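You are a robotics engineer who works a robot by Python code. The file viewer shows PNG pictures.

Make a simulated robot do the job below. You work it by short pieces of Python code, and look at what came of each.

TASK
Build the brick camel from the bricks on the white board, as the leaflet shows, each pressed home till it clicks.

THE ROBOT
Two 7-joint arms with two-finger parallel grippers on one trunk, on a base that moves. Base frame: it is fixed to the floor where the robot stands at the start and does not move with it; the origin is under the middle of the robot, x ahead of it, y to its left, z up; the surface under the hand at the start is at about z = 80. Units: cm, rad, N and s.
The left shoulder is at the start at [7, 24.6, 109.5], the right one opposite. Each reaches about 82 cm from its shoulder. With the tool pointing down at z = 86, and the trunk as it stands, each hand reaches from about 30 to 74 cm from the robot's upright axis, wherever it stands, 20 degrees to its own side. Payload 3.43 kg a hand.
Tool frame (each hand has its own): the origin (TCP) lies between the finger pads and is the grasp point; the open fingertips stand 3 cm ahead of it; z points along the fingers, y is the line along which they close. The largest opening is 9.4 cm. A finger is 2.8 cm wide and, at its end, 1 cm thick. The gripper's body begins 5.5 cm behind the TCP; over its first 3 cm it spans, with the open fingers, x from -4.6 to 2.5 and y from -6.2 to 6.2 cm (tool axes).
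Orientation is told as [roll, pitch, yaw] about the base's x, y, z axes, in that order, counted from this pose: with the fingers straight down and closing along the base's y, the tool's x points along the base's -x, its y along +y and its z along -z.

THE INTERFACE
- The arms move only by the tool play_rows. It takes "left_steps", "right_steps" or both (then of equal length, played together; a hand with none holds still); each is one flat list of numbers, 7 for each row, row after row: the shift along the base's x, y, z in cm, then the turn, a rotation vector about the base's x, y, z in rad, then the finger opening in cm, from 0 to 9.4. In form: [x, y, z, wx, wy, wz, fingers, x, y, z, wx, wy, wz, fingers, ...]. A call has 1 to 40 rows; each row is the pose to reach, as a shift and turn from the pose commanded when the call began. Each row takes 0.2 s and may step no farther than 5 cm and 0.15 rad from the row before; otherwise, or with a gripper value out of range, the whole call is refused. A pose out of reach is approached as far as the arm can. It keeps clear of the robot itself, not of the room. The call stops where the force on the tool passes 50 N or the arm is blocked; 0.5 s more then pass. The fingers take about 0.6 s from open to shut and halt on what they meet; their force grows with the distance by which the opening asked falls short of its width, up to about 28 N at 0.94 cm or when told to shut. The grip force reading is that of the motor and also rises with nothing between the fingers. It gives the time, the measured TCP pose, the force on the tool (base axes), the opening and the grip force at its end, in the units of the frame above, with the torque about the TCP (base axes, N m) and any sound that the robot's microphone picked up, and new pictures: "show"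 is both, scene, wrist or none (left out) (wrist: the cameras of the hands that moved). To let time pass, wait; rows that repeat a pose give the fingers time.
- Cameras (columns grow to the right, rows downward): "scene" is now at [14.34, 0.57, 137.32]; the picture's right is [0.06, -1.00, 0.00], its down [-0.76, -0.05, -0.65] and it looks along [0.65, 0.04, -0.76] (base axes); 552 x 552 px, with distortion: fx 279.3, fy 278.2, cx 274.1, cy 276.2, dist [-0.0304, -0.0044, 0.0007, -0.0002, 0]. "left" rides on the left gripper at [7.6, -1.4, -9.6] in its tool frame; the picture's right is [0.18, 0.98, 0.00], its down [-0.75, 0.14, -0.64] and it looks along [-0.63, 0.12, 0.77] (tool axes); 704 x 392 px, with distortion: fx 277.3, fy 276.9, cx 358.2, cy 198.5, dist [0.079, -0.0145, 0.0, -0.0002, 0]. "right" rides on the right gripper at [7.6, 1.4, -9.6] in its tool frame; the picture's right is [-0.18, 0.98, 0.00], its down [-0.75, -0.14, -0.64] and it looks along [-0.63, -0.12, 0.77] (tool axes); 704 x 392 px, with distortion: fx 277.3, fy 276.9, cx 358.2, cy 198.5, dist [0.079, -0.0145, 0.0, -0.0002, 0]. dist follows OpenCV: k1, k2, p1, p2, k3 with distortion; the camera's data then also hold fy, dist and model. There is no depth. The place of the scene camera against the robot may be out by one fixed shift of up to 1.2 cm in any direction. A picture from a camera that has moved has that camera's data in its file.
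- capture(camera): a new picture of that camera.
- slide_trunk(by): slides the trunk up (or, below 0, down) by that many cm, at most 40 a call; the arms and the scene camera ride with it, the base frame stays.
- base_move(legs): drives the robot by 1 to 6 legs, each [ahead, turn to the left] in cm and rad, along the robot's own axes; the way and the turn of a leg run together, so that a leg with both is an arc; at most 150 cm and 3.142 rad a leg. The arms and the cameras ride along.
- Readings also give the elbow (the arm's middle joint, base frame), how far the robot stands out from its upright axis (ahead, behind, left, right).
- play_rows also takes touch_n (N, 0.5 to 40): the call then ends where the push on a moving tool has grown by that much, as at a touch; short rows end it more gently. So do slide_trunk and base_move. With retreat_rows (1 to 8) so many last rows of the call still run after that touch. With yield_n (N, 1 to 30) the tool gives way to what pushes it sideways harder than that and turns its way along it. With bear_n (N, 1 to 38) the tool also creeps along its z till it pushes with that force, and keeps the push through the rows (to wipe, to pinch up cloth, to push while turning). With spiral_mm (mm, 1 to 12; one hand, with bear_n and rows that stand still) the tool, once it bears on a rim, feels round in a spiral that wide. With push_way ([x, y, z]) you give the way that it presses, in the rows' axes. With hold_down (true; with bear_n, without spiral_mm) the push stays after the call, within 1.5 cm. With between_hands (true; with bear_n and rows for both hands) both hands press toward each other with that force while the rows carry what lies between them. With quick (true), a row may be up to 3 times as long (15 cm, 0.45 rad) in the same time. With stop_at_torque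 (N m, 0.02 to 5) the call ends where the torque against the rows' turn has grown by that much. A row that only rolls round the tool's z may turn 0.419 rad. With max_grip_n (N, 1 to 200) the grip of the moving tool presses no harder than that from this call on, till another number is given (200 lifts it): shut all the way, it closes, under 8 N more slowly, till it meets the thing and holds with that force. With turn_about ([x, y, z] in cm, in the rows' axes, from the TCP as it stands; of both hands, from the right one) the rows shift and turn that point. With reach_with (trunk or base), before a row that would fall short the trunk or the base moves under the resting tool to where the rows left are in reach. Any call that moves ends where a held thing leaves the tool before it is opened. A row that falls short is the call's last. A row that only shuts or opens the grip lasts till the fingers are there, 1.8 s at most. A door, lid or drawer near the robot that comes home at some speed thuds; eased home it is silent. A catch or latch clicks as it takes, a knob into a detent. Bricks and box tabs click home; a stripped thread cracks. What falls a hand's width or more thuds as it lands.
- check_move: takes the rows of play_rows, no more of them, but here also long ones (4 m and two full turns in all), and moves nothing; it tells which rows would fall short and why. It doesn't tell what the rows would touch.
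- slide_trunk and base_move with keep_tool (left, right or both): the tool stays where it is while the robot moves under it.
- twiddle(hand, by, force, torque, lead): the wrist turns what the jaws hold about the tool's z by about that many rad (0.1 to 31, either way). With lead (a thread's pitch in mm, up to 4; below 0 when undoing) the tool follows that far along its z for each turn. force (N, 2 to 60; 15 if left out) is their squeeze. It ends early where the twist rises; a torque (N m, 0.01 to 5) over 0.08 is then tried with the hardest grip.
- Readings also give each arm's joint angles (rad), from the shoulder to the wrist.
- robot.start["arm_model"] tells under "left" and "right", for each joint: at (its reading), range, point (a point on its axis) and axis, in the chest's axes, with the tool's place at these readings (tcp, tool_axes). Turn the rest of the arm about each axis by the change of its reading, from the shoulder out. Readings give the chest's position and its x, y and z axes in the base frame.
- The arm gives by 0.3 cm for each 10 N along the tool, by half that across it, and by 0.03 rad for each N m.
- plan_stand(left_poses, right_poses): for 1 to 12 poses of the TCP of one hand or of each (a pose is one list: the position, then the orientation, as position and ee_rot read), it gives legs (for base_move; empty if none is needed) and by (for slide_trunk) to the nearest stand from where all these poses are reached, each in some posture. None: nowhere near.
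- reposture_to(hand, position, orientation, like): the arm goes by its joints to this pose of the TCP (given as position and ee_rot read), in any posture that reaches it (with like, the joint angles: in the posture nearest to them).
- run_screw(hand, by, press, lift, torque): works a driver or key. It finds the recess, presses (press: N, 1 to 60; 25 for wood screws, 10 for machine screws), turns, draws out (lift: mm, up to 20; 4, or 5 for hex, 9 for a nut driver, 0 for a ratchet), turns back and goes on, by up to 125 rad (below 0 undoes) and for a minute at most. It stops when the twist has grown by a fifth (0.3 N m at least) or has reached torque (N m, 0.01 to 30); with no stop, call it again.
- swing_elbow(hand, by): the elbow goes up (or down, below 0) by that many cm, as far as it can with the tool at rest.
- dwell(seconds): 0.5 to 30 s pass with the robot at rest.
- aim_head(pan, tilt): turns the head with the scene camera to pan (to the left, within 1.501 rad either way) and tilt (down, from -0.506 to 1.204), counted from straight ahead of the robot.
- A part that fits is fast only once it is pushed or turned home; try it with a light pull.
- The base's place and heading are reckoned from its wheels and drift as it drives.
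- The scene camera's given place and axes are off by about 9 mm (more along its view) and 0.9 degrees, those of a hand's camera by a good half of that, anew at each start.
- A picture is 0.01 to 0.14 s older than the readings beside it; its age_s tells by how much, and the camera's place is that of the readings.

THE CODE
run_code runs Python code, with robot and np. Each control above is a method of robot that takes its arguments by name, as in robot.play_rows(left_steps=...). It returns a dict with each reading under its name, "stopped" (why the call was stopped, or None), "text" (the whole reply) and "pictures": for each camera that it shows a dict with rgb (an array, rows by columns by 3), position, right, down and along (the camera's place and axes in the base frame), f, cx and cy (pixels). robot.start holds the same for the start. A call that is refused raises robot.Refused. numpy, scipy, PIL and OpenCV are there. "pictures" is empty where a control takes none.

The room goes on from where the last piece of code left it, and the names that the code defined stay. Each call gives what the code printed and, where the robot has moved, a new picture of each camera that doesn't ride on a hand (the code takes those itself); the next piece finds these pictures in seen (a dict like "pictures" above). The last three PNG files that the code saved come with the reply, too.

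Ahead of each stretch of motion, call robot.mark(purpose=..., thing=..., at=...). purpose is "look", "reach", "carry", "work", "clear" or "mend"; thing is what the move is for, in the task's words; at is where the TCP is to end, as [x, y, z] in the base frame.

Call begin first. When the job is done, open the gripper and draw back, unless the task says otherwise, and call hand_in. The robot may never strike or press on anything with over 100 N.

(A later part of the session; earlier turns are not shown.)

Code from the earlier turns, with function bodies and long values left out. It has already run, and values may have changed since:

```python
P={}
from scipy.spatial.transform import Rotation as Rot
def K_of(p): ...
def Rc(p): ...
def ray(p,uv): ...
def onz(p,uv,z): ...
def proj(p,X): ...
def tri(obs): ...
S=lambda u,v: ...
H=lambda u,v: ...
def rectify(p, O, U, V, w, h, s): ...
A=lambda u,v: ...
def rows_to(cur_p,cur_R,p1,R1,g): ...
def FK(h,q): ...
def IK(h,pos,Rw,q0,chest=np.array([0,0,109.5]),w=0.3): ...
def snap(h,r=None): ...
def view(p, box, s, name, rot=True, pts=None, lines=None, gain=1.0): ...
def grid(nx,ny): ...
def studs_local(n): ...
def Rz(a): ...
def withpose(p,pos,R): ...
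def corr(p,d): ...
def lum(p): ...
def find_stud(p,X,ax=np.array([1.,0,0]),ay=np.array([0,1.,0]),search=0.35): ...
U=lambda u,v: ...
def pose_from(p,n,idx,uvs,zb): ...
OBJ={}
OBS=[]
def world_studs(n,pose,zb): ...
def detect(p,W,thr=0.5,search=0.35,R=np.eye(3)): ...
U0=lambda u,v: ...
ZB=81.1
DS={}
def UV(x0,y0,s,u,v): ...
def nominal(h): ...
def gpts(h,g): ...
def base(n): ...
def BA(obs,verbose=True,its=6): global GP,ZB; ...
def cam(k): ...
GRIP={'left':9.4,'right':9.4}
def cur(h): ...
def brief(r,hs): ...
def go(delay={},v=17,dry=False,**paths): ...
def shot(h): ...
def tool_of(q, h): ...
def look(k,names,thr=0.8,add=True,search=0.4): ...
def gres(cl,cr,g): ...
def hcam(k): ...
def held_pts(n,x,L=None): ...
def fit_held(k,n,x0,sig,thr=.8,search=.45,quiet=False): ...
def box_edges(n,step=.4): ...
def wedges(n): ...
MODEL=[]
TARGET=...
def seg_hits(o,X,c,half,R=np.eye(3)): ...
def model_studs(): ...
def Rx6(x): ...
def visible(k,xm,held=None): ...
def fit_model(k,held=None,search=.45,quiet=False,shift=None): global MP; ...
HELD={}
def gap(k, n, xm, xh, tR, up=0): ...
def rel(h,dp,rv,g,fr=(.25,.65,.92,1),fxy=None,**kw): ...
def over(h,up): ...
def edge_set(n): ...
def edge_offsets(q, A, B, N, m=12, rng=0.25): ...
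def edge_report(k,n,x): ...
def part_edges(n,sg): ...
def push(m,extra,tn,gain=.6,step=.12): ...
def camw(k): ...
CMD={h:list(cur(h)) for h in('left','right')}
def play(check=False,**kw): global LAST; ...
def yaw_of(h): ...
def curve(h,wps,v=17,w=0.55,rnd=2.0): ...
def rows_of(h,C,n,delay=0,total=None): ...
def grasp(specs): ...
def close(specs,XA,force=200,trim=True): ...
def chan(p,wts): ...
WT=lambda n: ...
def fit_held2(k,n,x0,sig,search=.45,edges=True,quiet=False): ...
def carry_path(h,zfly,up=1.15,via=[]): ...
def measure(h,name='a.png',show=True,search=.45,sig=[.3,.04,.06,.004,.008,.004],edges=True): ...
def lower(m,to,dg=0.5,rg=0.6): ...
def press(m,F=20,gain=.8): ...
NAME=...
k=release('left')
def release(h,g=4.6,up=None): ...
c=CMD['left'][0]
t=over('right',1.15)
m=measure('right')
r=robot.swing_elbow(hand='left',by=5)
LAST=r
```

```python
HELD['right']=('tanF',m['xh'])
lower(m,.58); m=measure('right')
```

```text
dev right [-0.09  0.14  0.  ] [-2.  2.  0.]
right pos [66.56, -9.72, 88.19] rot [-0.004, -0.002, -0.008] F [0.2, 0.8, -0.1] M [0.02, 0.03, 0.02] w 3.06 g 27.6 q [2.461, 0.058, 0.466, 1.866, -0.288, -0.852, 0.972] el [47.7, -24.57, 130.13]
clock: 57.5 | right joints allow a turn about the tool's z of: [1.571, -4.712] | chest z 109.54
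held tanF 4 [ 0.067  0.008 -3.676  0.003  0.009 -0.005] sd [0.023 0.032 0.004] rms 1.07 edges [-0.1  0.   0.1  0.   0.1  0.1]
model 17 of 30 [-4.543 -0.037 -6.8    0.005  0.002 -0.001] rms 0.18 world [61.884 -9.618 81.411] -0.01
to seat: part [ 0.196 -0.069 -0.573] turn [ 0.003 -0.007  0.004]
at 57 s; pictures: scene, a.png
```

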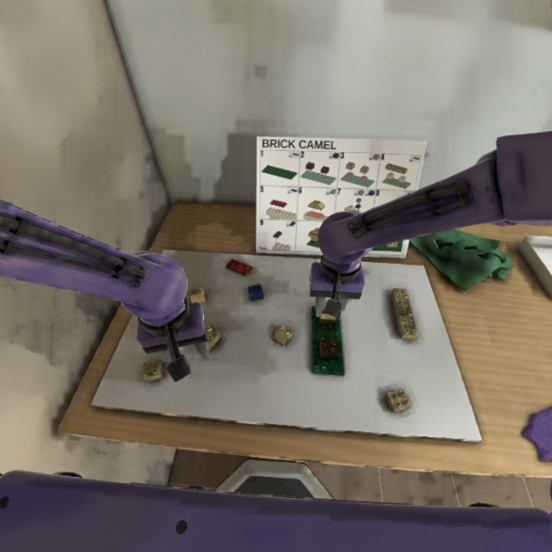

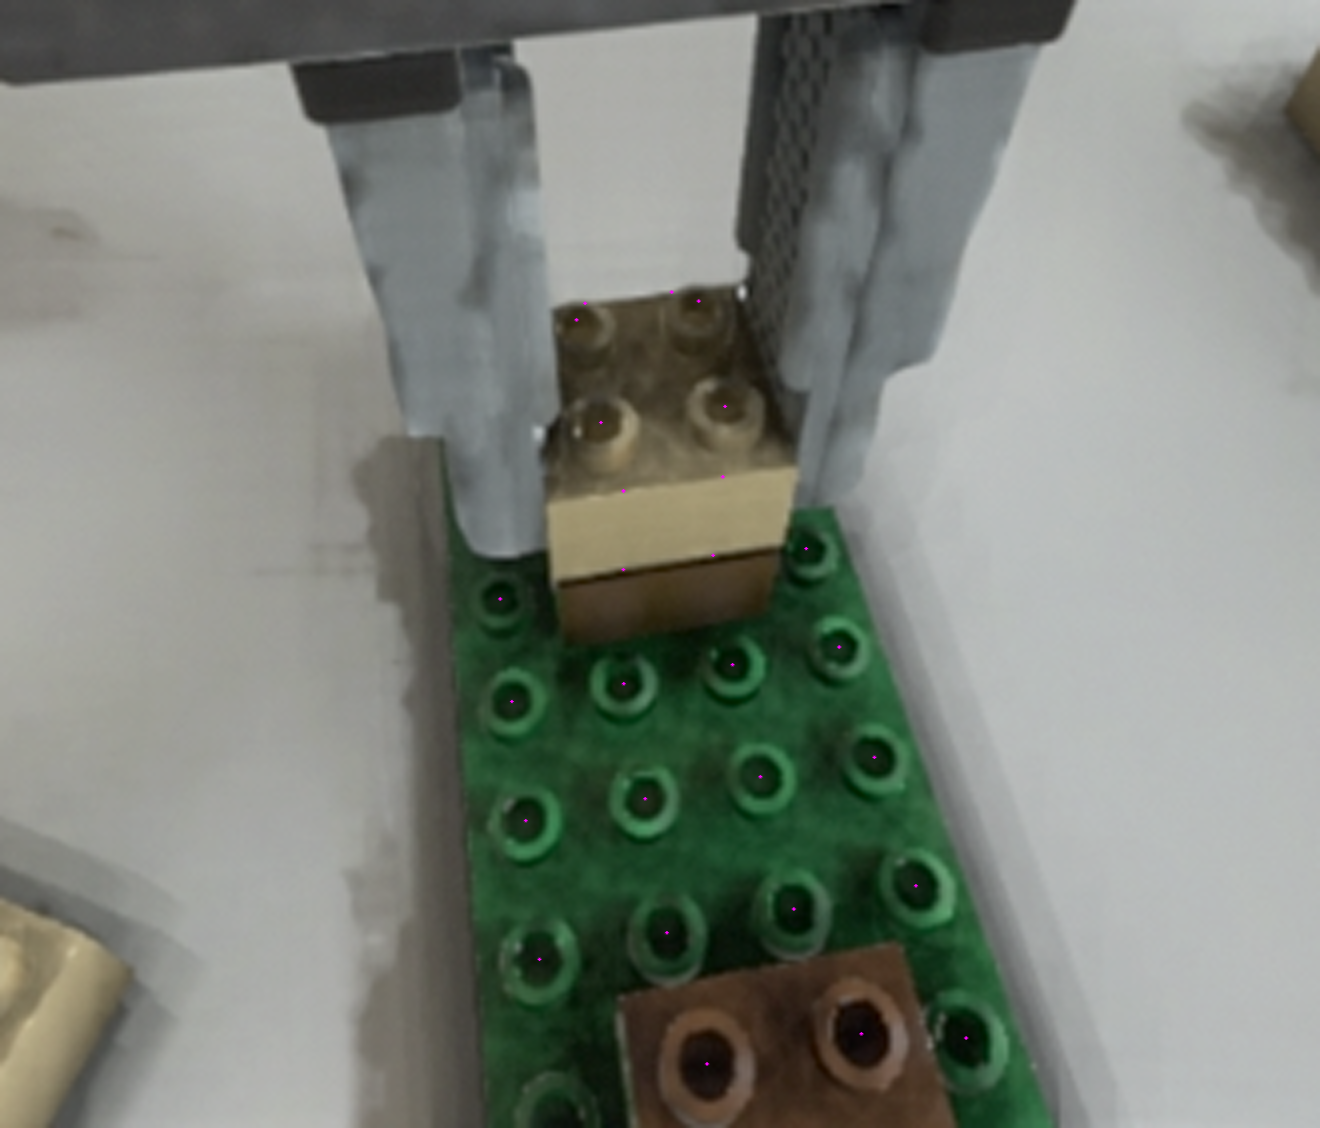

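```python
def trim(m,g=.75,dz=0):
    e=m['e']; rv=np.array([0,0,m['rv'][2]*.5*(abs(m['rv'][2])>.008)])
    return rel(m['h'],[e[0]*g,e[1]*g,dz],rv,1.5,fr=(.6,1),fxy=(.6,1))
def ok(m,tol=.075): return np.hypot(*m['e'][:2])<tol
trim(m,dz=-.03); m=measure('right',show=False)
if ok(m):
    r=press(m,gain=.6); m=measure('right',sig=[.3,.04,.2,.004,.01,.004])
```

```text
dev right [ 0.06 -0.1   0.11] [-2.  2.  0.]
right pos [66.83, -9.98, 88.27] rot [-0.004, -0.002, -0.008] F [0.6, -0.4, -1.1] M [0.0, 0.01, 0.02] w 3.06 g 27.9 q [2.459, 0.061, 0.463, 1.862, -0.288, -0.855, 0.967] el [47.66, -24.75, 130.32]
clock: 58.3 | right joints allow a turn about the tool's z of: [1.571, -4.712] | chest z 109.54
held tanF 4 [ 0.064  0.008 -3.675  0.002  0.01  -0.005] sd [0.023 0.032 0.004] rms 1.07 edges [-0.1  0.   0.1  0.   0.1  0.1]
model 17 of 30 [-4.708  0.136 -6.854  0.005  0.003 -0.002] rms 0.14 world [61.904 -9.651 81.403] -0.01
to seat: part [ 0.037  0.105 -0.634] turn [ 0.003 -0.007  0.003]
at 58 s; pictures: scene
```

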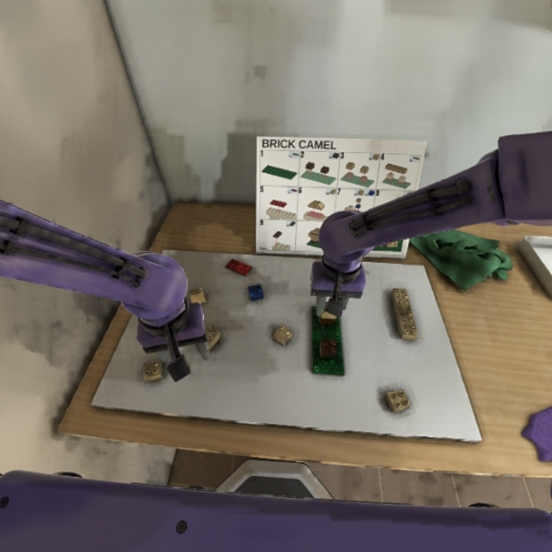

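```python
r=press(m,gain=.5); m=measure('right',sig=[.3,.04,.2,.004,.01,.004])
```

```text
dev right [-0.03  0.05  1.39] [ 4. -4. -1.]
right pos [66.78, -9.8, 88.04] rot [0.001, -0.007, -0.009] F [1.2, -1.7, 33.9] M [0.01, 0.28, 0.05] w 3.06 g 28.2 q [2.447, 0.059, 0.459, 1.85, -0.288, -0.85, 0.958] el [47.94, -24.99, 129.69]
clock: 60.0 | right joints allow a turn about the tool's z of: [1.571, -4.712] | chest z 109.45
held tanF 4 [ 0.063  0.011 -3.669  0.003  0.01  -0.005] sd [0.027 0.038 0.004] rms 1.06 edges [-0.   0.   0.1 -0.   0.1  0.1]
model 17 of 30 [-4.82   0.122 -6.697  0.003  0.007 -0.002] rms 0.12 world [62.002 -9.725 81.419] -0.009
to seat: part [-0.06   0.097 -0.504] turn [ 0.    -0.003  0.004]
at 60 s; pictures: scene, a.png
```

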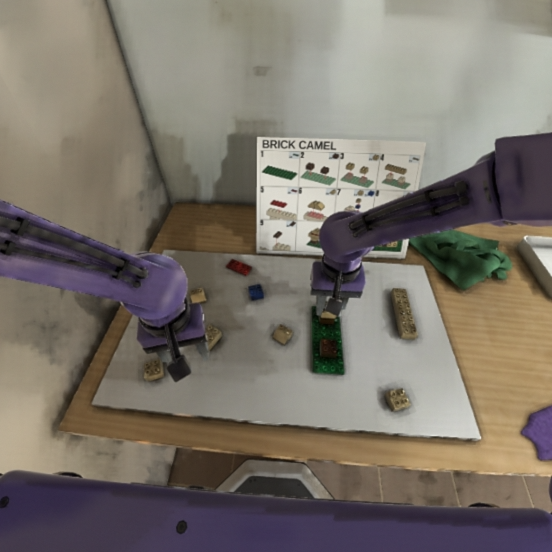

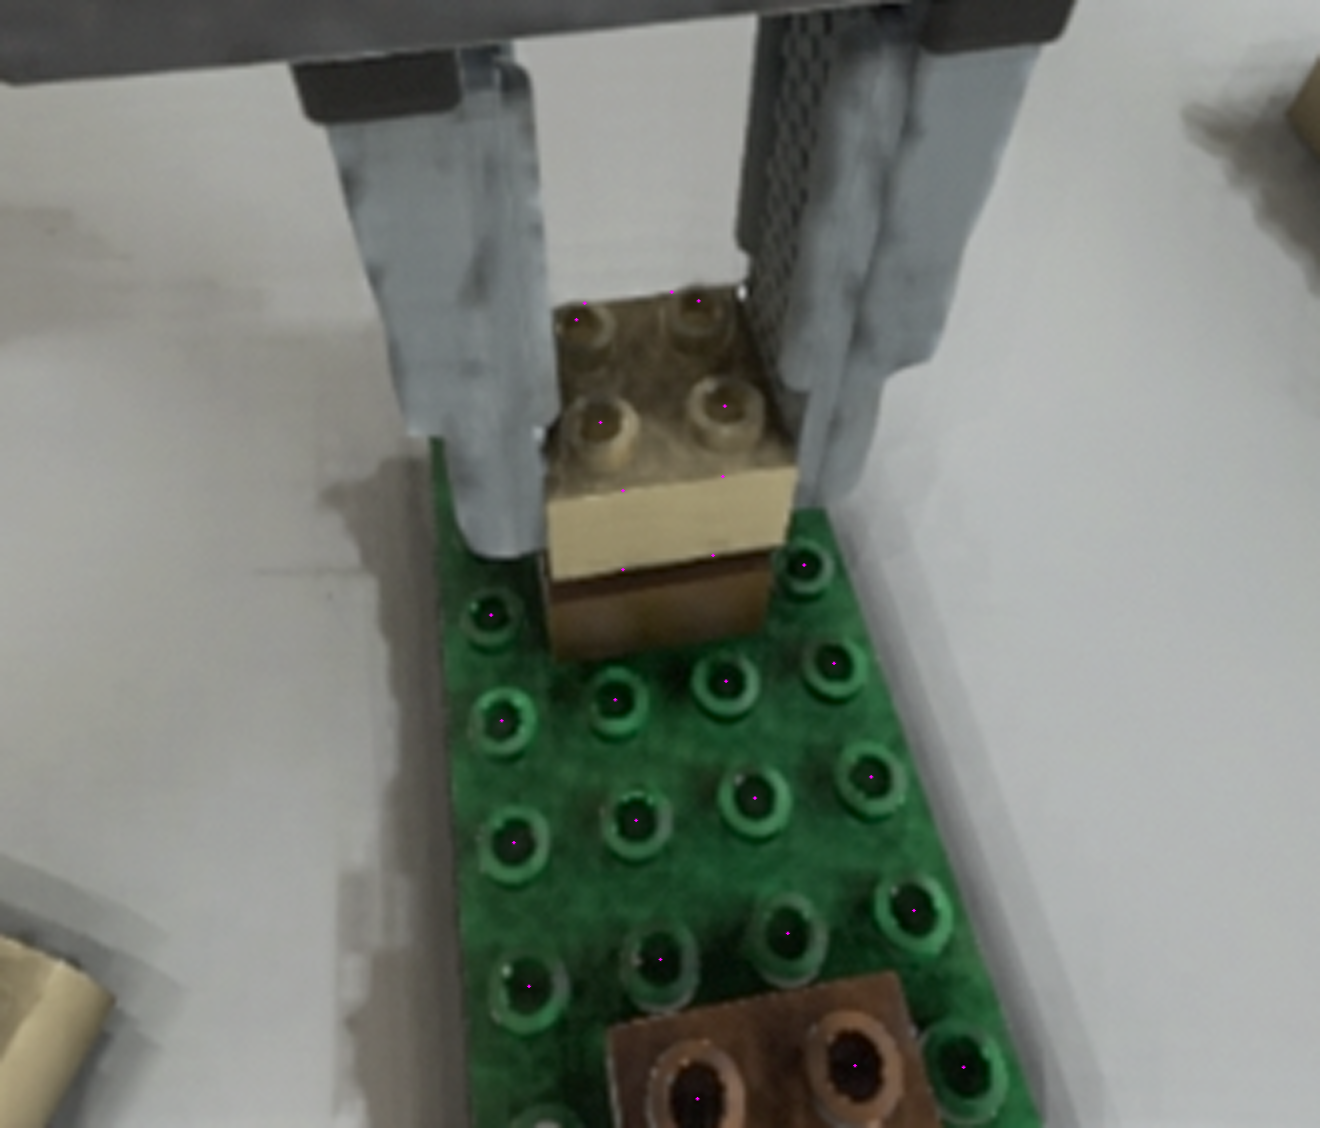

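```python
u=cur('right')[0][2]-CMD['right'][0][2]
play(right_steps=[0,0,float(u*.6),0,0,0,1.5, 0,0,float(u+.05),0,0,0,1.5, -.05,.08,float(u+.05),0,0,0,1.5])
m=measure('right',show=False)
r=play(right_steps=[0,0,0,0,0,0,1.5]*3,bear_n=22,spiral_mm=2)
m=measure('right',sig=[.3,.04,.2,.004,.01,.004])
```

```text
dev right [ 0.03 -0.14  0.04] [-0. -1. -2.]
right pos [66.79, -9.91, 88.13] rot [-0.003, -0.004, -0.01] F [-0.4, 0.0, 0.0] M [-0.01, 0.03, 0.03] w 3.06 g 28.3 q [2.461, 0.056, 0.461, 1.859, -0.281, -0.853, 0.962] el [47.5, -24.74, 130.21]
clock: 61.1 | right joints allow a turn about the tool's z of: [1.571, -4.712] | chest z 109.35
held tanF 4 [ 0.067  0.01  -3.675  0.003  0.011 -0.005] sd [0.023 0.032 0.004] rms 1.04 edges [-0.   0.   0.1 -0.   0.1  0.1]
model 17 of 30 [-4.755  0.1   -6.84   0.006  0.006 -0.003] rms 0.15 world [61.975 -9.625 81.332] -0.012
to seat: part [-0.006  0.056 -0.633] turn [ 0.003 -0.005  0.002]
right pos [67.0, -9.75, 87.71] rot [-0.002, -0.002, -0.011] F [-1.2, 0.2, 2.3] M [-0.05, 0.09, -0.02] w 3.06 g 28.1 q [2.45, 0.04, 0.45, 1.854, -0.269, -0.836, 0.946] el [47.85, -24.37, 130.04]
clock: 69.8 | right joints allow a turn about the tool's z of: [1.571, -4.712] | the right tool went since the first touch: [0.05, 0.07, -0.42] | heard: click | stopped in row 3 (right hand): it sank and bears again, or is held from two sides; the commanded pose is now the measured one | chest z 109.32
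held tanF 4 [ 0.092  0.007 -3.701  0.003  0.01  -0.005] sd [0.027 0.039 0.004] rms 1.03 edges [-0.1  0.   0.1 -0.1  0.1  0.1]
model 17 of 30 [-4.678 -0.026 -6.293  0.003  0.003  0.005] rms 0.17 world [61.978 -9.652 81.394] -0.004
to seat: part [ 0.038 -0.019 -0.048] turn [ 0.001 -0.007  0.01 ]
at 70 s; pictures: scene, a.png
```

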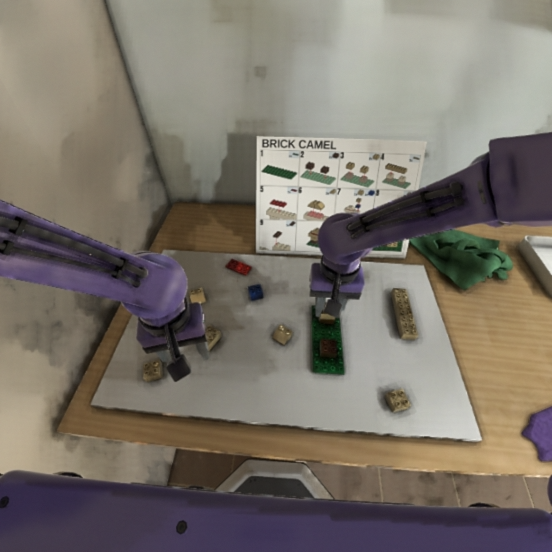

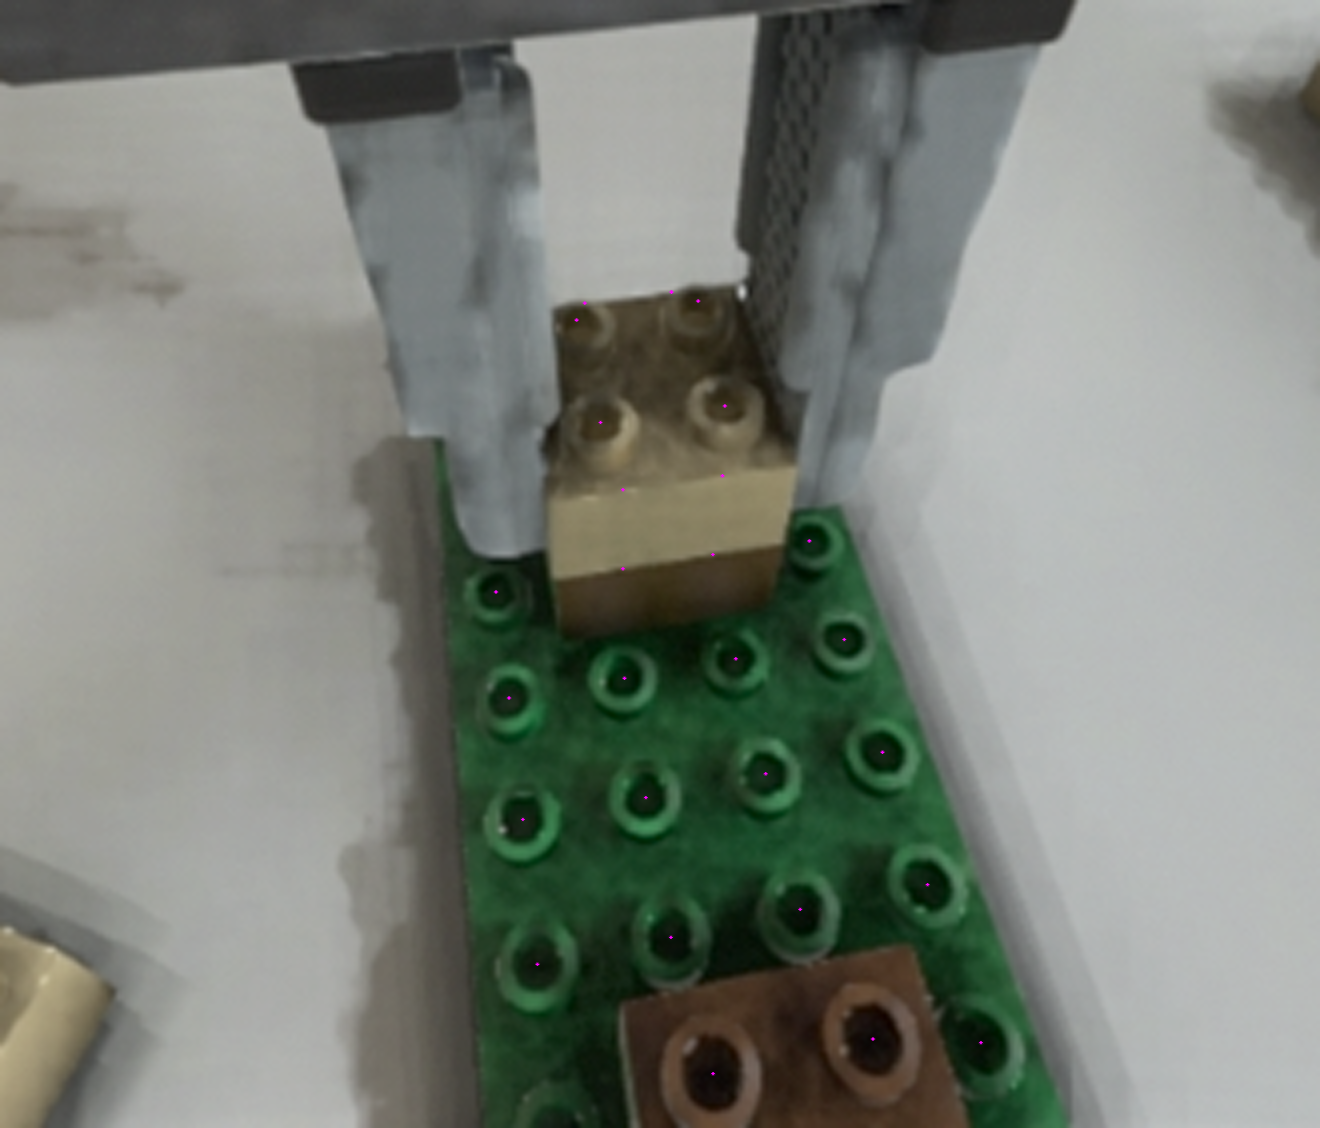

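```python
BIAS={'right':np.array([.04,-.02,-.05]),'left':np.array([.03,.005,-.06])}
_measure=measure
def measure(h,*a,**kw):
    m=_measure(h,*a,**kw); m['e']=m['e']-BIAS[h]; print('   less bias',m['e']); return m
release('right',up=.12)
TARGET['tanL'],TARGET['tanR']=TARGET['tanR'],TARGET['tanL']; NAME['tanL'],NAME['tanR']=NAME['tanR'],NAME['tanL']
c=CMD['right'][0]; b=OBJ['tanL']; t=OBJ['long']; tx=t[:2]+Rz(t[2])[:2,:2]@[-.8,0]
robot.mark(purpose='reach',thing=NAME['tanL']+' (left hand) and tan 2x8 brick (right hand)',at=[b[0],b[1],ZB+3.7])
go(right=[[c[0],c[1],91,-.01,4.6],[tx[0],tx[1],90.3,t[2],5],[tx[0],tx[1],87.3,t[2],5]],left=[[b[0],b[1],89.3,b[2],5],[b[0],b[1],87.3,b[2],5]])
print(LAST['stands out'])
kl=shot('left'); pl=look(kl,['tanL']); kr=shot('right'); pr=look(kr,['long']); BA(OBS,verbose=False)
for h,k,n in(('left',kl,'tanL'),('right',kr,'long')): print(tool_of(cam(k),h)[0],OBJ[n],DS[k])
view(P[kl],(0,0,704,392),2,'a.png',pts=pl);view(P[kr],(0,0,704,392),2,'b.png',pts=pr)
```

```text
dev right [-0.04 -0.12 -0.08] [ 1. -0.  1.]
right pos [66.96, -9.87, 87.75] rot [-0.001, -0.002, -0.01] F [0.6, -0.1, 0.0] M [0.03, 0.0, 0.01] w 4.57 g 0.0 q [2.449, 0.044, 0.449, 1.852, -0.269, -0.836, 0.942] el [47.79, -24.39, 129.98]
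clock: 70.6 | right joints allow a turn about the tool's z of: [1.571, -4.712] | chest z 109.36
held tanF 4 [ 0.041  0.036 -3.671  0.004  0.011  0.001] sd [0.026 0.037 0.004] rms 0.29 edges [-0.1 -0.   0.2 -0.   0.2  0.1]
model 17 of 30 [-4.708  0.011 -6.292  0.002  0.003  0.003] rms 0.16 world [62.159 -9.777 81.353] -0.008
seat check [ 0.06  -0.018 -0.077]
   dev left [ 0.04 -0.12 -0.13] [ 2.  6. -3.]
   dev right [-0.02 -0.27 -0.18] [-0. -9.  2.]
left pos [52.14, 25.15, 87.17] rot [0.004, 0.005, 0.365] F [0.7, 0.0, 0.4] M [-0.01, 0.01, 0.03] w 5.01 g 0.2 q [2.861, 0.148, 0.003, 2.512, -0.3, -0.44, 0.82] el [38.0, 28.97, 136.31]
right pos [68.34, -27.88, 87.12] rot [0.0, -0.009, -0.033] F [0.6, -0.2, 0.3] M [0.0, 0.01, 0.01] w 4.94 g 0.0 q [2.519, 0.415, 0.155, 1.906, -0.449, -0.85, 0.672] el [45.37, -35.74, 129.56]
clock: 73.4 | left joints allow a turn about the tool's z of: [0.0, 0.0] | right joints allow a turn about the tool's z of: [3.142, -4.189] | chest z 109.47
[53.8, 27.2, 34.3, 42.8]
tanL 4 [52.254 25.166  0.385] rms 0.15
long 16 [ 69.214 -27.653  -0.034] rms 0.08
[52.172 25.258 87.162] [52.139 25.247  0.381] [ 0.111 -0.054  0.03   0.001  0.001  0.001]
[ 68.16  -27.738  87.286] [ 69.19  -27.651  -0.035] [ 0.001 -0.032 -0.039 -0.    -0.     0.001]
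at 73 s; pictures: scene, a.png, b.png
```

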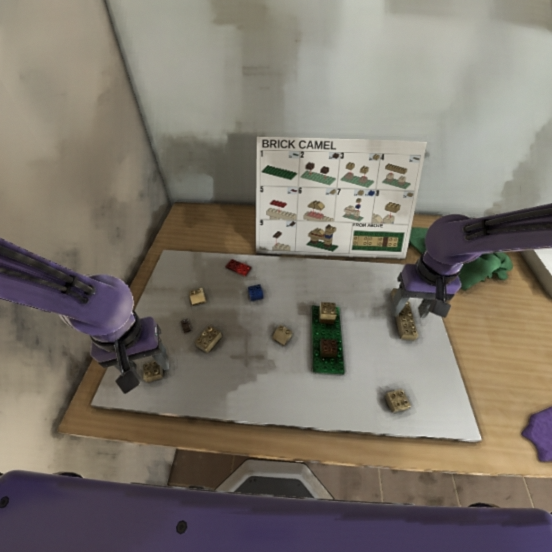

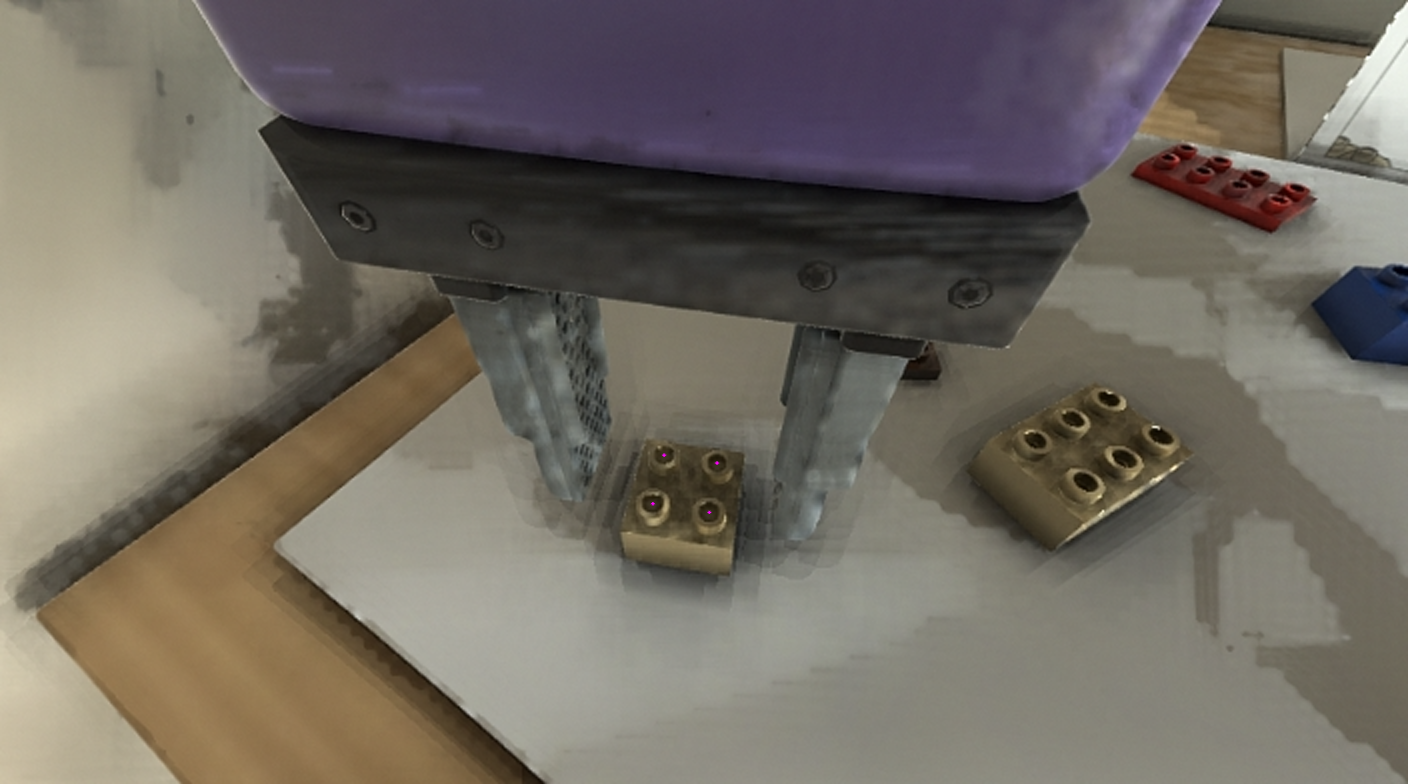

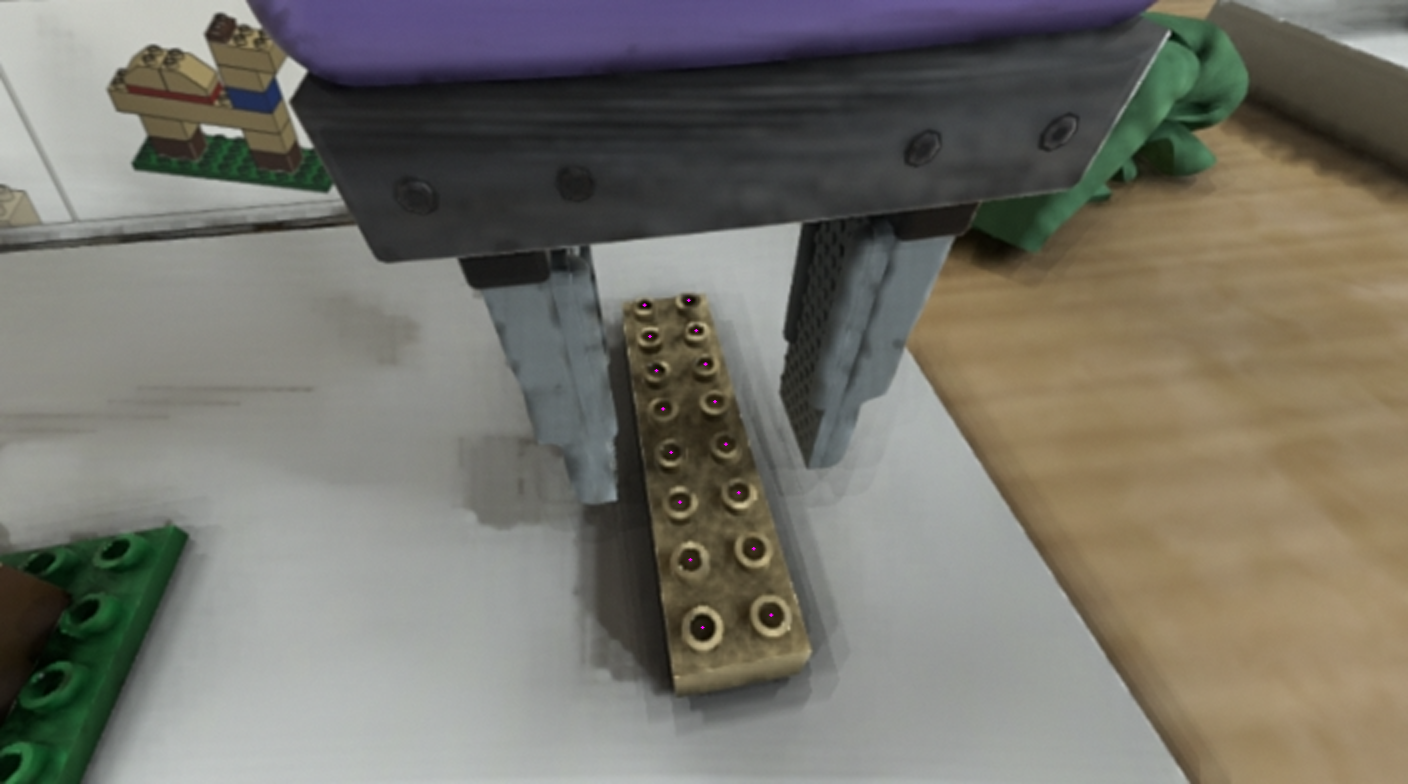

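```python
DX={'long':.8,'head':-.8}   # where the part's middle is to lie ahead of the TCP
def grasp(specs):
    kw={}
    for h,(n,k,zoff,yo) in specs.items():
        tp,tR=CMD[h]; b=OBJ[n]; Rt=Rot.from_euler('z',b[2]+yo); dp=np.array([b[0],b[1],ZB+zoff])-Rt.apply([DX.get(n,0),0,0])-tp; rv=(Rt*tR.inv()).as_rotvec(); rows=[]
        for f in (.25,.65,.92,1): fx=min(1,f*1.6); rows+=[dp[0]*fx,dp[1]*fx,dp[2]*f,*(rv*fx),GRIP[h]]
        kw[h+'_steps']=[float(a) for a in rows]
    play(**kw); XA={}
    for h,(n,k,zoff,yo) in specs.items():
        k=shot(h); tp,tR=tool_of(cam(k),h); tl=(tR.inv()*Rot.from_euler('z',tR.as_euler('xyz')[2])).as_rotvec()
        XA[h],_=fit_held2(k,n,[DX.get(n,0),0,ZB-(tp[2]+cur(h)[0][2])/2,tl[0],tl[1],-yo],[.5,.5,.06,.002,.002,.1])
    return XA
def close(specs,XA,force=200,trim=True):
    kw={}
    for h,(n,k,zoff,yo) in specs.items():
        xa=XA[h]; d=np.array([xa[0]-DX.get(n,0),xa[1],xa[2]+zoff]); d=.7*d*(np.abs(d)>.2) if trim else d*0; w=CMD[h][1].apply(d); XA[h]=xa-np.r_[d,0,0,0]
        kw[h+'_steps']=[float(a) for a in [*w,0,0,0,min(GRIP[h],4.2),*w,0,0,0,1.5]]
    play(**kw,max_grip_n=force)
    for (h,(n,k,zoff,yo)),nm in zip(specs.items(),'bc'):
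        k=shot(h); xa=XA[h]; xh,pts=fit_held2(k,n,[xa[0],0,xa[2],0,xa[4],-yo],[.3,.1,.1,.006,.008,.01])
        HELD[h]=(n,xh); view(P[k],(230,120,480,360),4,nm+'.png',pts=pts,gain=1.3)
SP=dict(left=('tanL',kl,3.65,0),right=('long',kr,3.55,0))
XA=grasp(SP); close(SP,XA)
```

```text
dev left [-0.02  0.18 -0.25] [ 4.  5. -4.]
   dev right [-0.08  0.01 -0.15] [-2.  1.  2.]
left pos [52.12, 25.43, 84.78] rot [0.006, 0.003, 0.377] F [0.3, 0.7, -0.2] M [0.02, 0.01, -0.05] w 5.01 g 0.1 q [2.768, 0.12, -0.002, 2.499, -0.326, -0.339, 0.81] el [40.33, 27.91, 135.39]
right pos [68.31, -27.61, 84.78] rot [-0.002, 0.001, -0.033] F [-0.3, -0.3, -0.4] M [0.0, 0.03, -0.03] w 4.94 g 0.1 q [2.449, 0.398, 0.157, 1.887, -0.469, -0.798, 0.665] el [46.49, -35.23, 128.26]
clock: 74.5 | left joints allow a turn about the tool's z of: [4.887, -2.967] | right joints allow a turn about the tool's z of: [3.316, -4.189] | chest z 109.47
held tanL 4 [-0.008 -0.117 -3.556 -0.005 -0.003  0.003] sd [0.025 0.043 0.002] rms 0.1 edges [-0.1  0.   0.2 -0.1  1. ]
held long 16 [ 0.977  0.002 -3.538  0.001 -0.003 -0.002] sd [0.011 0.012 0.001] rms 0.15 edges [-1.1  0.1 -0.2 -0.1  0.1 -0.2]
   dev left [-0.17 -0.03 -0.05] [3. 5. 4.]
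   dev right [-0.04  0.01 -0.14] [-1.  1.  4.]
left pos [51.96, 25.26, 84.91] rot [0.006, 0.004, 0.384] F [-0.8, 0.7, -1.0] M [0.0, 0.01, 0.03] w 3.13 g 27.8 q [2.768, 0.119, -0.002, 2.501, -0.323, -0.335, 0.815] el [40.37, 28.14, 135.05]
right pos [68.33, -27.61, 84.75] rot [-0.002, 0.001, -0.031] F [0.3, 0.3, -0.5] M [0.0, 0.01, -0.01] w 3.06 g 28.1 q [2.447, 0.398, 0.157, 1.885, -0.469, -0.796, 0.663] el [46.49, -35.23, 128.26]
clock: 75.4 | left joints allow a turn about the tool's z of: [4.887, -2.967] | right joints allow a turn about the tool's z of: [3.316, -4.189] | chest z 109.47
held tanL 4 [ 0.143  0.042 -3.602  0.001  0.003 -0.002] sd [0.029 0.054 0.005] rms 0.49 edges [-0.1 -0.   0.1  0.2  1.4  0.2]
held long 16 [ 0.949 -0.024 -3.488  0.001 -0.003 -0.002] sd [0.01  0.012 0.001] rms 0.28 edges [ 0.1  0.  -0.4  0.   0.1 -0.2]
at 75 s; pictures: scene, b.png, c.png
```

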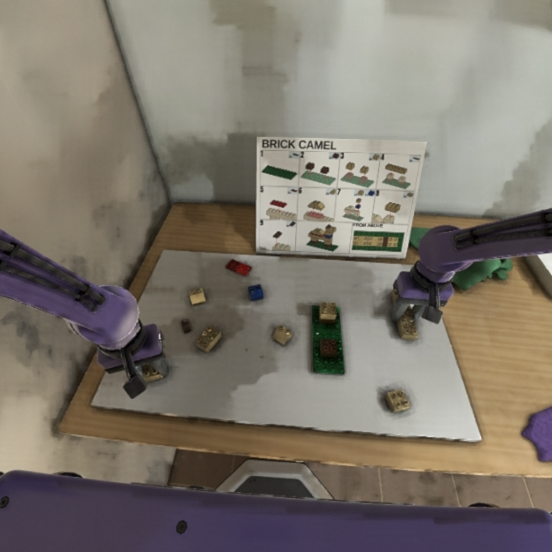

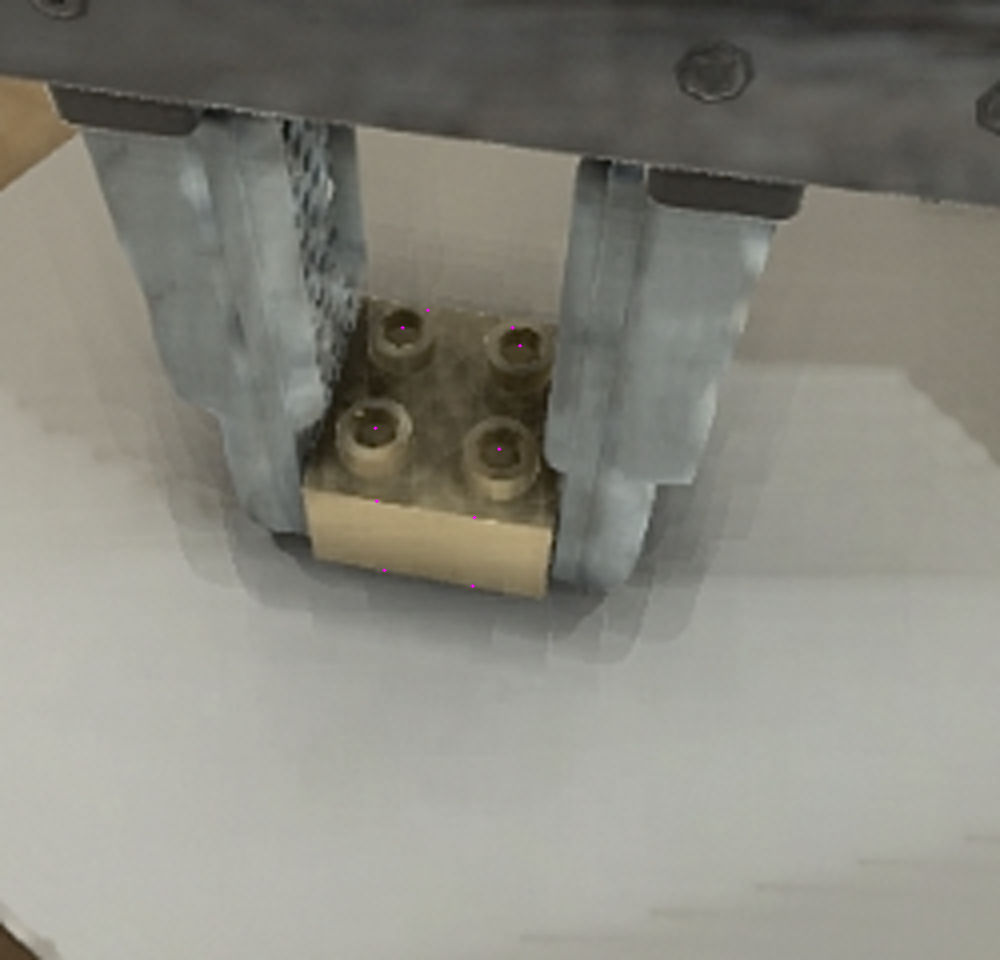

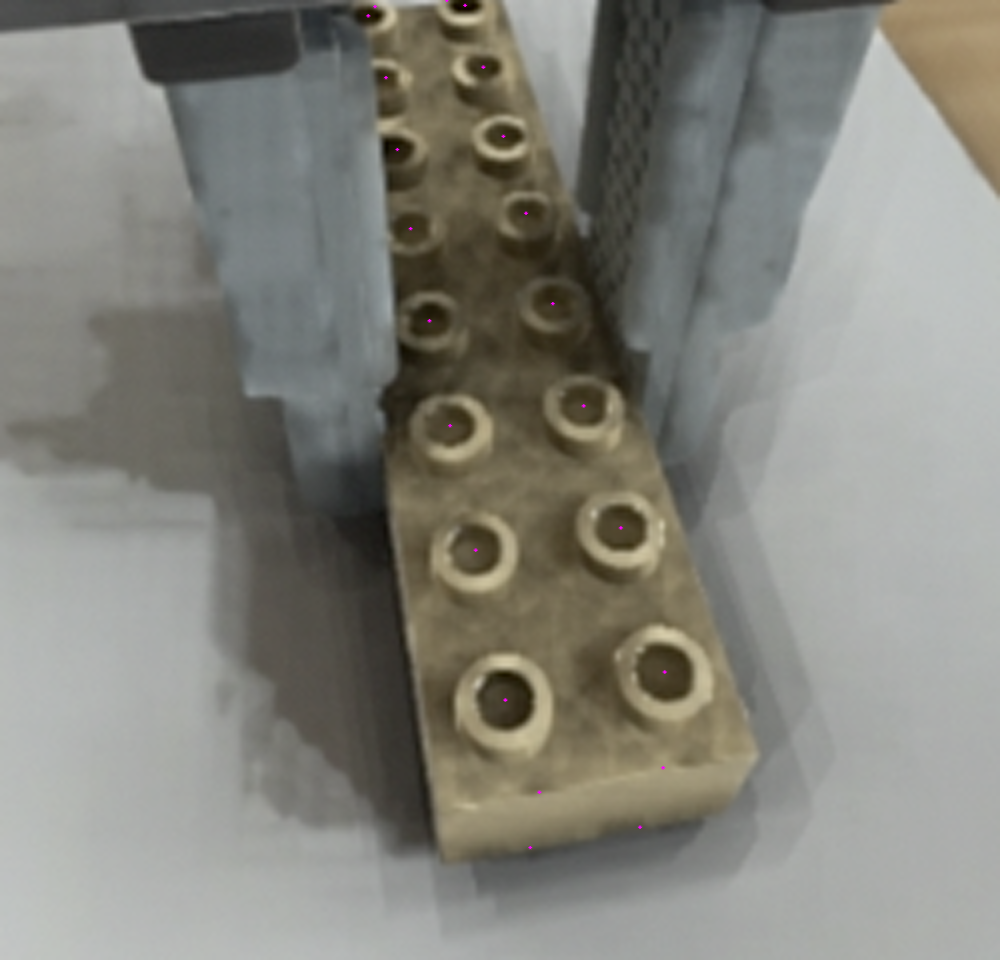

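```python
robot.mark(purpose='carry',thing=NAME['tanL'],at=[float(a) for a in over('left',0)[:3]])
c=CMD['right'][0]; cl=CMD['left'][0]; t=over('left',1.2)
go(left=[[cl[0]+.4,cl[1]-.5,88,yaw_of('left'),1.5],[t[0],t[1],91.2,t[3],1.5],t],right=[[c[0],c[1],88,yaw_of('right'),1.5],[66,-26.5,92.5,-.02,1.5]],delay={'right':3})
m=measure('left')
```

```text
left pos [51.9, 25.31, 84.75] rot [0.01, 0.002, 0.385] F [0.1, 0.1, -0.5] M [-0.04, -0.02, 0.01] w 3.13 g 28.1 q [2.766, 0.442, 0.045, 2.503, -0.932, -0.578, 1.431] el [39.23, 36.78, 132.66]
right pos [68.44, -27.7, 84.78] rot [-0.002, 0.001, -0.033] F [0.4, -0.7, 0.4] M [0.03, 0.03, -0.01] w 3.06 g 27.7 q [2.452, 0.398, 0.157, 1.885, -0.466, -0.801, 0.665] el [46.49, -35.23, 128.26]
clock: 77.0 | left joints allow a turn about the tool's z of: [4.887, -3.142] | right joints allow a turn about the tool's z of: [3.316, -4.189] | the left forearm leant on something, up to 28 N | stops so far: 1 | stopped in row 1 (left hand): the arm was blocked (forearm on something outside); the commanded pose is now the measured one | chest z 109.44
held tanL 4 [ 0.156  0.053 -3.658  0.001  0.008 -0.003] sd [0.03  0.061 0.005] rms 0.6 edges [-0.1 -0.1  0.1  0.1  1.2  1. ]
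Traceback (most recent call last):
  File "code52", line 5, in <module>
    m=measure('left')
  File "code50", line 5, in measure
    m=_measure(h,*a,**kw); m['e']=m['e']-BIAS[h]; print('   less bias',m['e']); return m
  File "code40", line 37, in measure
    xm,p2,tR=fit_model(k,(n,xh),search=search)
             ~~~~~~~~~^^^^^^^^^^^^^^^^^^^^^^^^
  File "code25", line 40, in fit_model
    if len(D)<4: raise RuntimeError('model not seen')
                 ^^^^^^^^^^^^^^^^^^^^^^^^^^^^^^^^^^^^
RuntimeError: model not seen
at 77 s; pictures: scene
```

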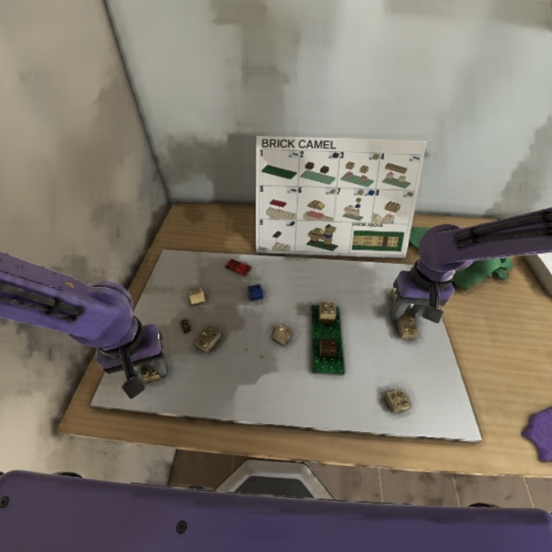

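```python
print(LAST['stands out'],LAST['robot x, y, heading'],LAST['chest position'])
robot.mark(purpose='mend',thing=NAME['tanL'],at=[52,25.3,84.8])
r=robot.swing_elbow(hand='left',by=4); LAST=r; brief(r,['left','right']); print(r['stands out'],r['robot x, y, heading'],r['chest position'])
CMD['left']=list(cur('left'))
k=shot('left'); x,pts=fit_held2(k,'tanL',HELD['left'][1],[.3,.1,.1,.006,.01,.01]); view(P[k],(0,0,704,392),2,'a.png',pts=pts)
```

```text
[54.1, 27.2, 43.6, 42.4] [20.2, 0.42, 0.005] [20.27, -0.08, 109.44]
left pos [51.9, 25.33, 84.75] rot [0.008, 0.0, 0.385] F [-1.3, 0.2, -0.4] M [-0.03, 0.01, 0.0] w 3.13 g 28.3 q [2.773, 0.093, -0.007, 2.503, -0.243, -0.333, 0.74] el [40.23, 27.36, 135.54]
right pos [68.42, -27.62, 84.79] rot [-0.002, 0.001, -0.033] F [-0.2, 0.6, 0.0] M [0.01, -0.02, 0.01] w 3.06 g 27.9 q [2.45, 0.398, 0.159, 1.883, -0.466, -0.801, 0.665] el [47.05, -35.44, 128.45]
clock: 78.5 | the left forearm leant on something, up to 5 N | stops so far: 1 | chest z 109.37
[54.1, 27.2, 32.4, 42.2] [20.19, 0.42, 0.005] [20.28, -0.02, 109.37]
held tanL 4 [ 0.098  0.04  -3.536  0.003  0.004 -0.005] sd [0.027 0.048 0.005] rms 0.37 edges [-0.1  0.1  0.2  0.1  1.5 -0.1]
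at 78 s; pictures: scene, a.png
```

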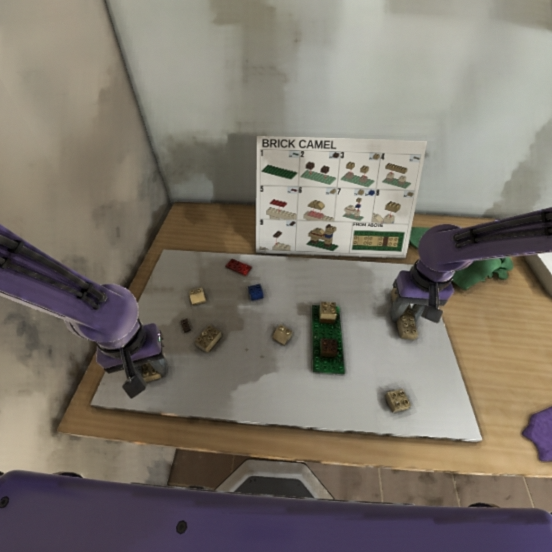

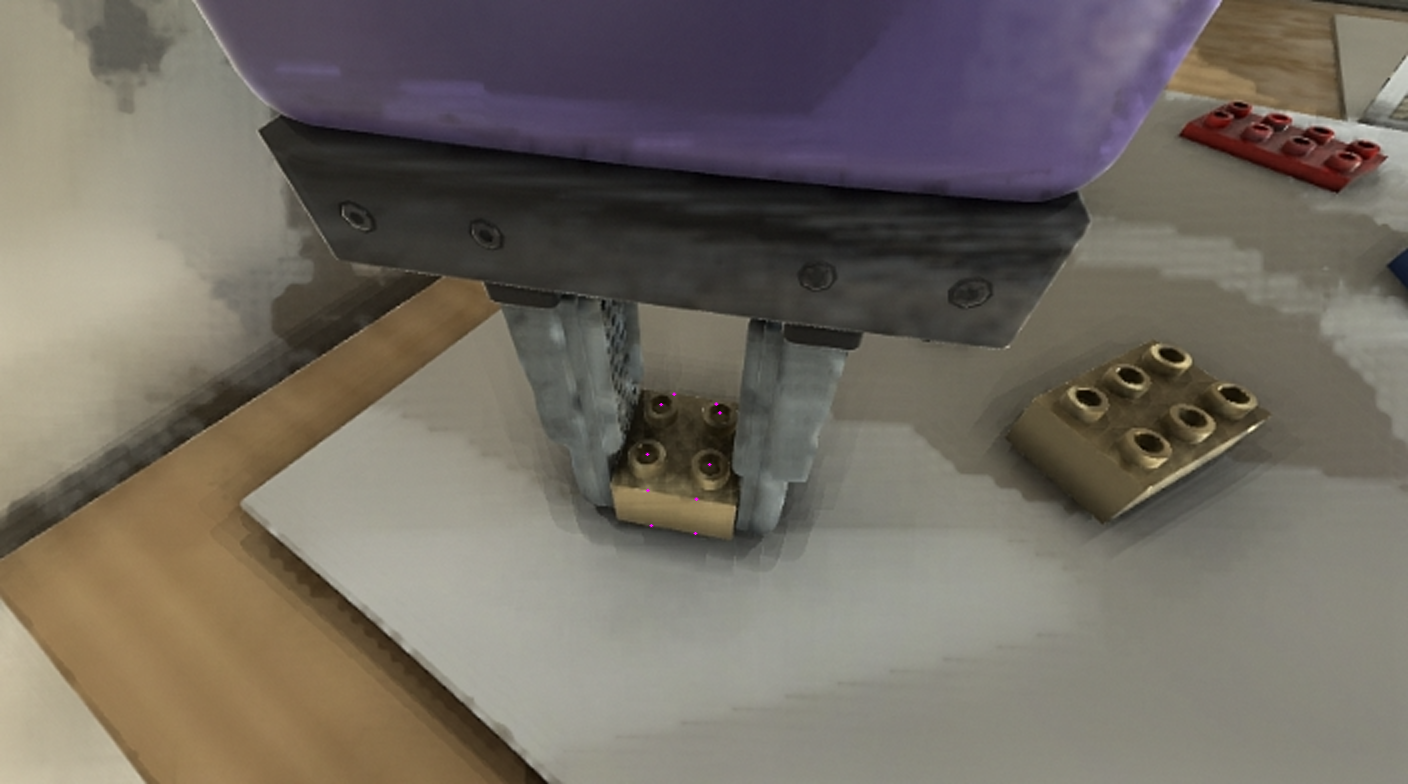

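```python
HELD['left']=('tanL',np.array([.13,.03,-3.58,.001,.004,-.002]))
def chest(): return np.array([20.27,-.04,LAST['chest position'][2]])
RB=Rot.from_euler('z',.0035)
def IKw(h,pos,yaw,q0): 
    q,e,el=IK(h,RB.inv().apply(np.array(pos)-chest()),RB.inv()*Rot.from_euler('z',yaw),np.array(q0),chest=np.zeros(3)); return q,e,RB.apply(el)+chest()
def sim(h,q0,q1,n=9):
    for s in np.linspace(0,1,n):
        p_,R_,J=FK(h,q0+(q1-q0)*s); print('  ',(RB.apply(p_)+chest()).round(1),R_[:,2].round(2),'elbow',(RB.apply(J[3])+chest()).round(1))
qn=np.array(LAST['left_joint angles'])
qa=IKw('left',[53.6,24.6,88.5],.385,qn); print(qa)
MP=np.array([62.05,-9.7,-.008]); t=over('left',3.5)
qb=IKw('left',t[:3],t[3],[2.38,-.25,.87,1.66,-.33,-1.03,1.48]); print(qb)
sim('left',qa[0],qb[0])
```

```text
(array([ 2.89 ,  0.084,  0.02 ,  2.463, -0.076, -0.508,  0.695]), np.float64(0.16183539594793991), array([ 37.209,  27.031, 136.588]))
(array([ 2.395, -0.226,  0.902,  1.659, -0.287, -1.069,  1.491]), np.float64(3.648630463744728e-06), array([ 47.346,  15.936, 128.474]))
   [53.7 24.6 88.5] [-0.  0. -1.] elbow [ 37.2  27.  136.6]
   [56.2 22.1 88.7] [-0.01  0.04 -1.  ] elbow [ 38.9  25.6 136. ]
   [58.3 18.7 88.8] [-0.01  0.07 -1.  ] elbow [ 40.5  24.2 135.3]
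   [59.9 14.8 88.8] [-0.01  0.08 -1.  ] elbow [ 41.9  22.7 134.4]
   [60.9 10.3 88.9] [-0.    0.09 -1.  ] elbow [ 43.3  21.3 133.4]
   [61.2  5.5 89. ] [ 0.    0.09 -1.  ] elbow [ 44.5  19.9 132.3]
   [60.9  0.4 89.4] [ 0.01  0.07 -1.  ] elbow [ 45.6  18.6 131.1]
   [60.  -4.7 90. ] [ 0.01  0.04 -1.  ] elbow [ 46.5  17.2 129.8]
   [58.7 -9.7 91. ] [ 0. -0. -1.] elbow [ 47.3  15.9 128.5]
at 78 s; pictures: none, as the robot has not moved
```

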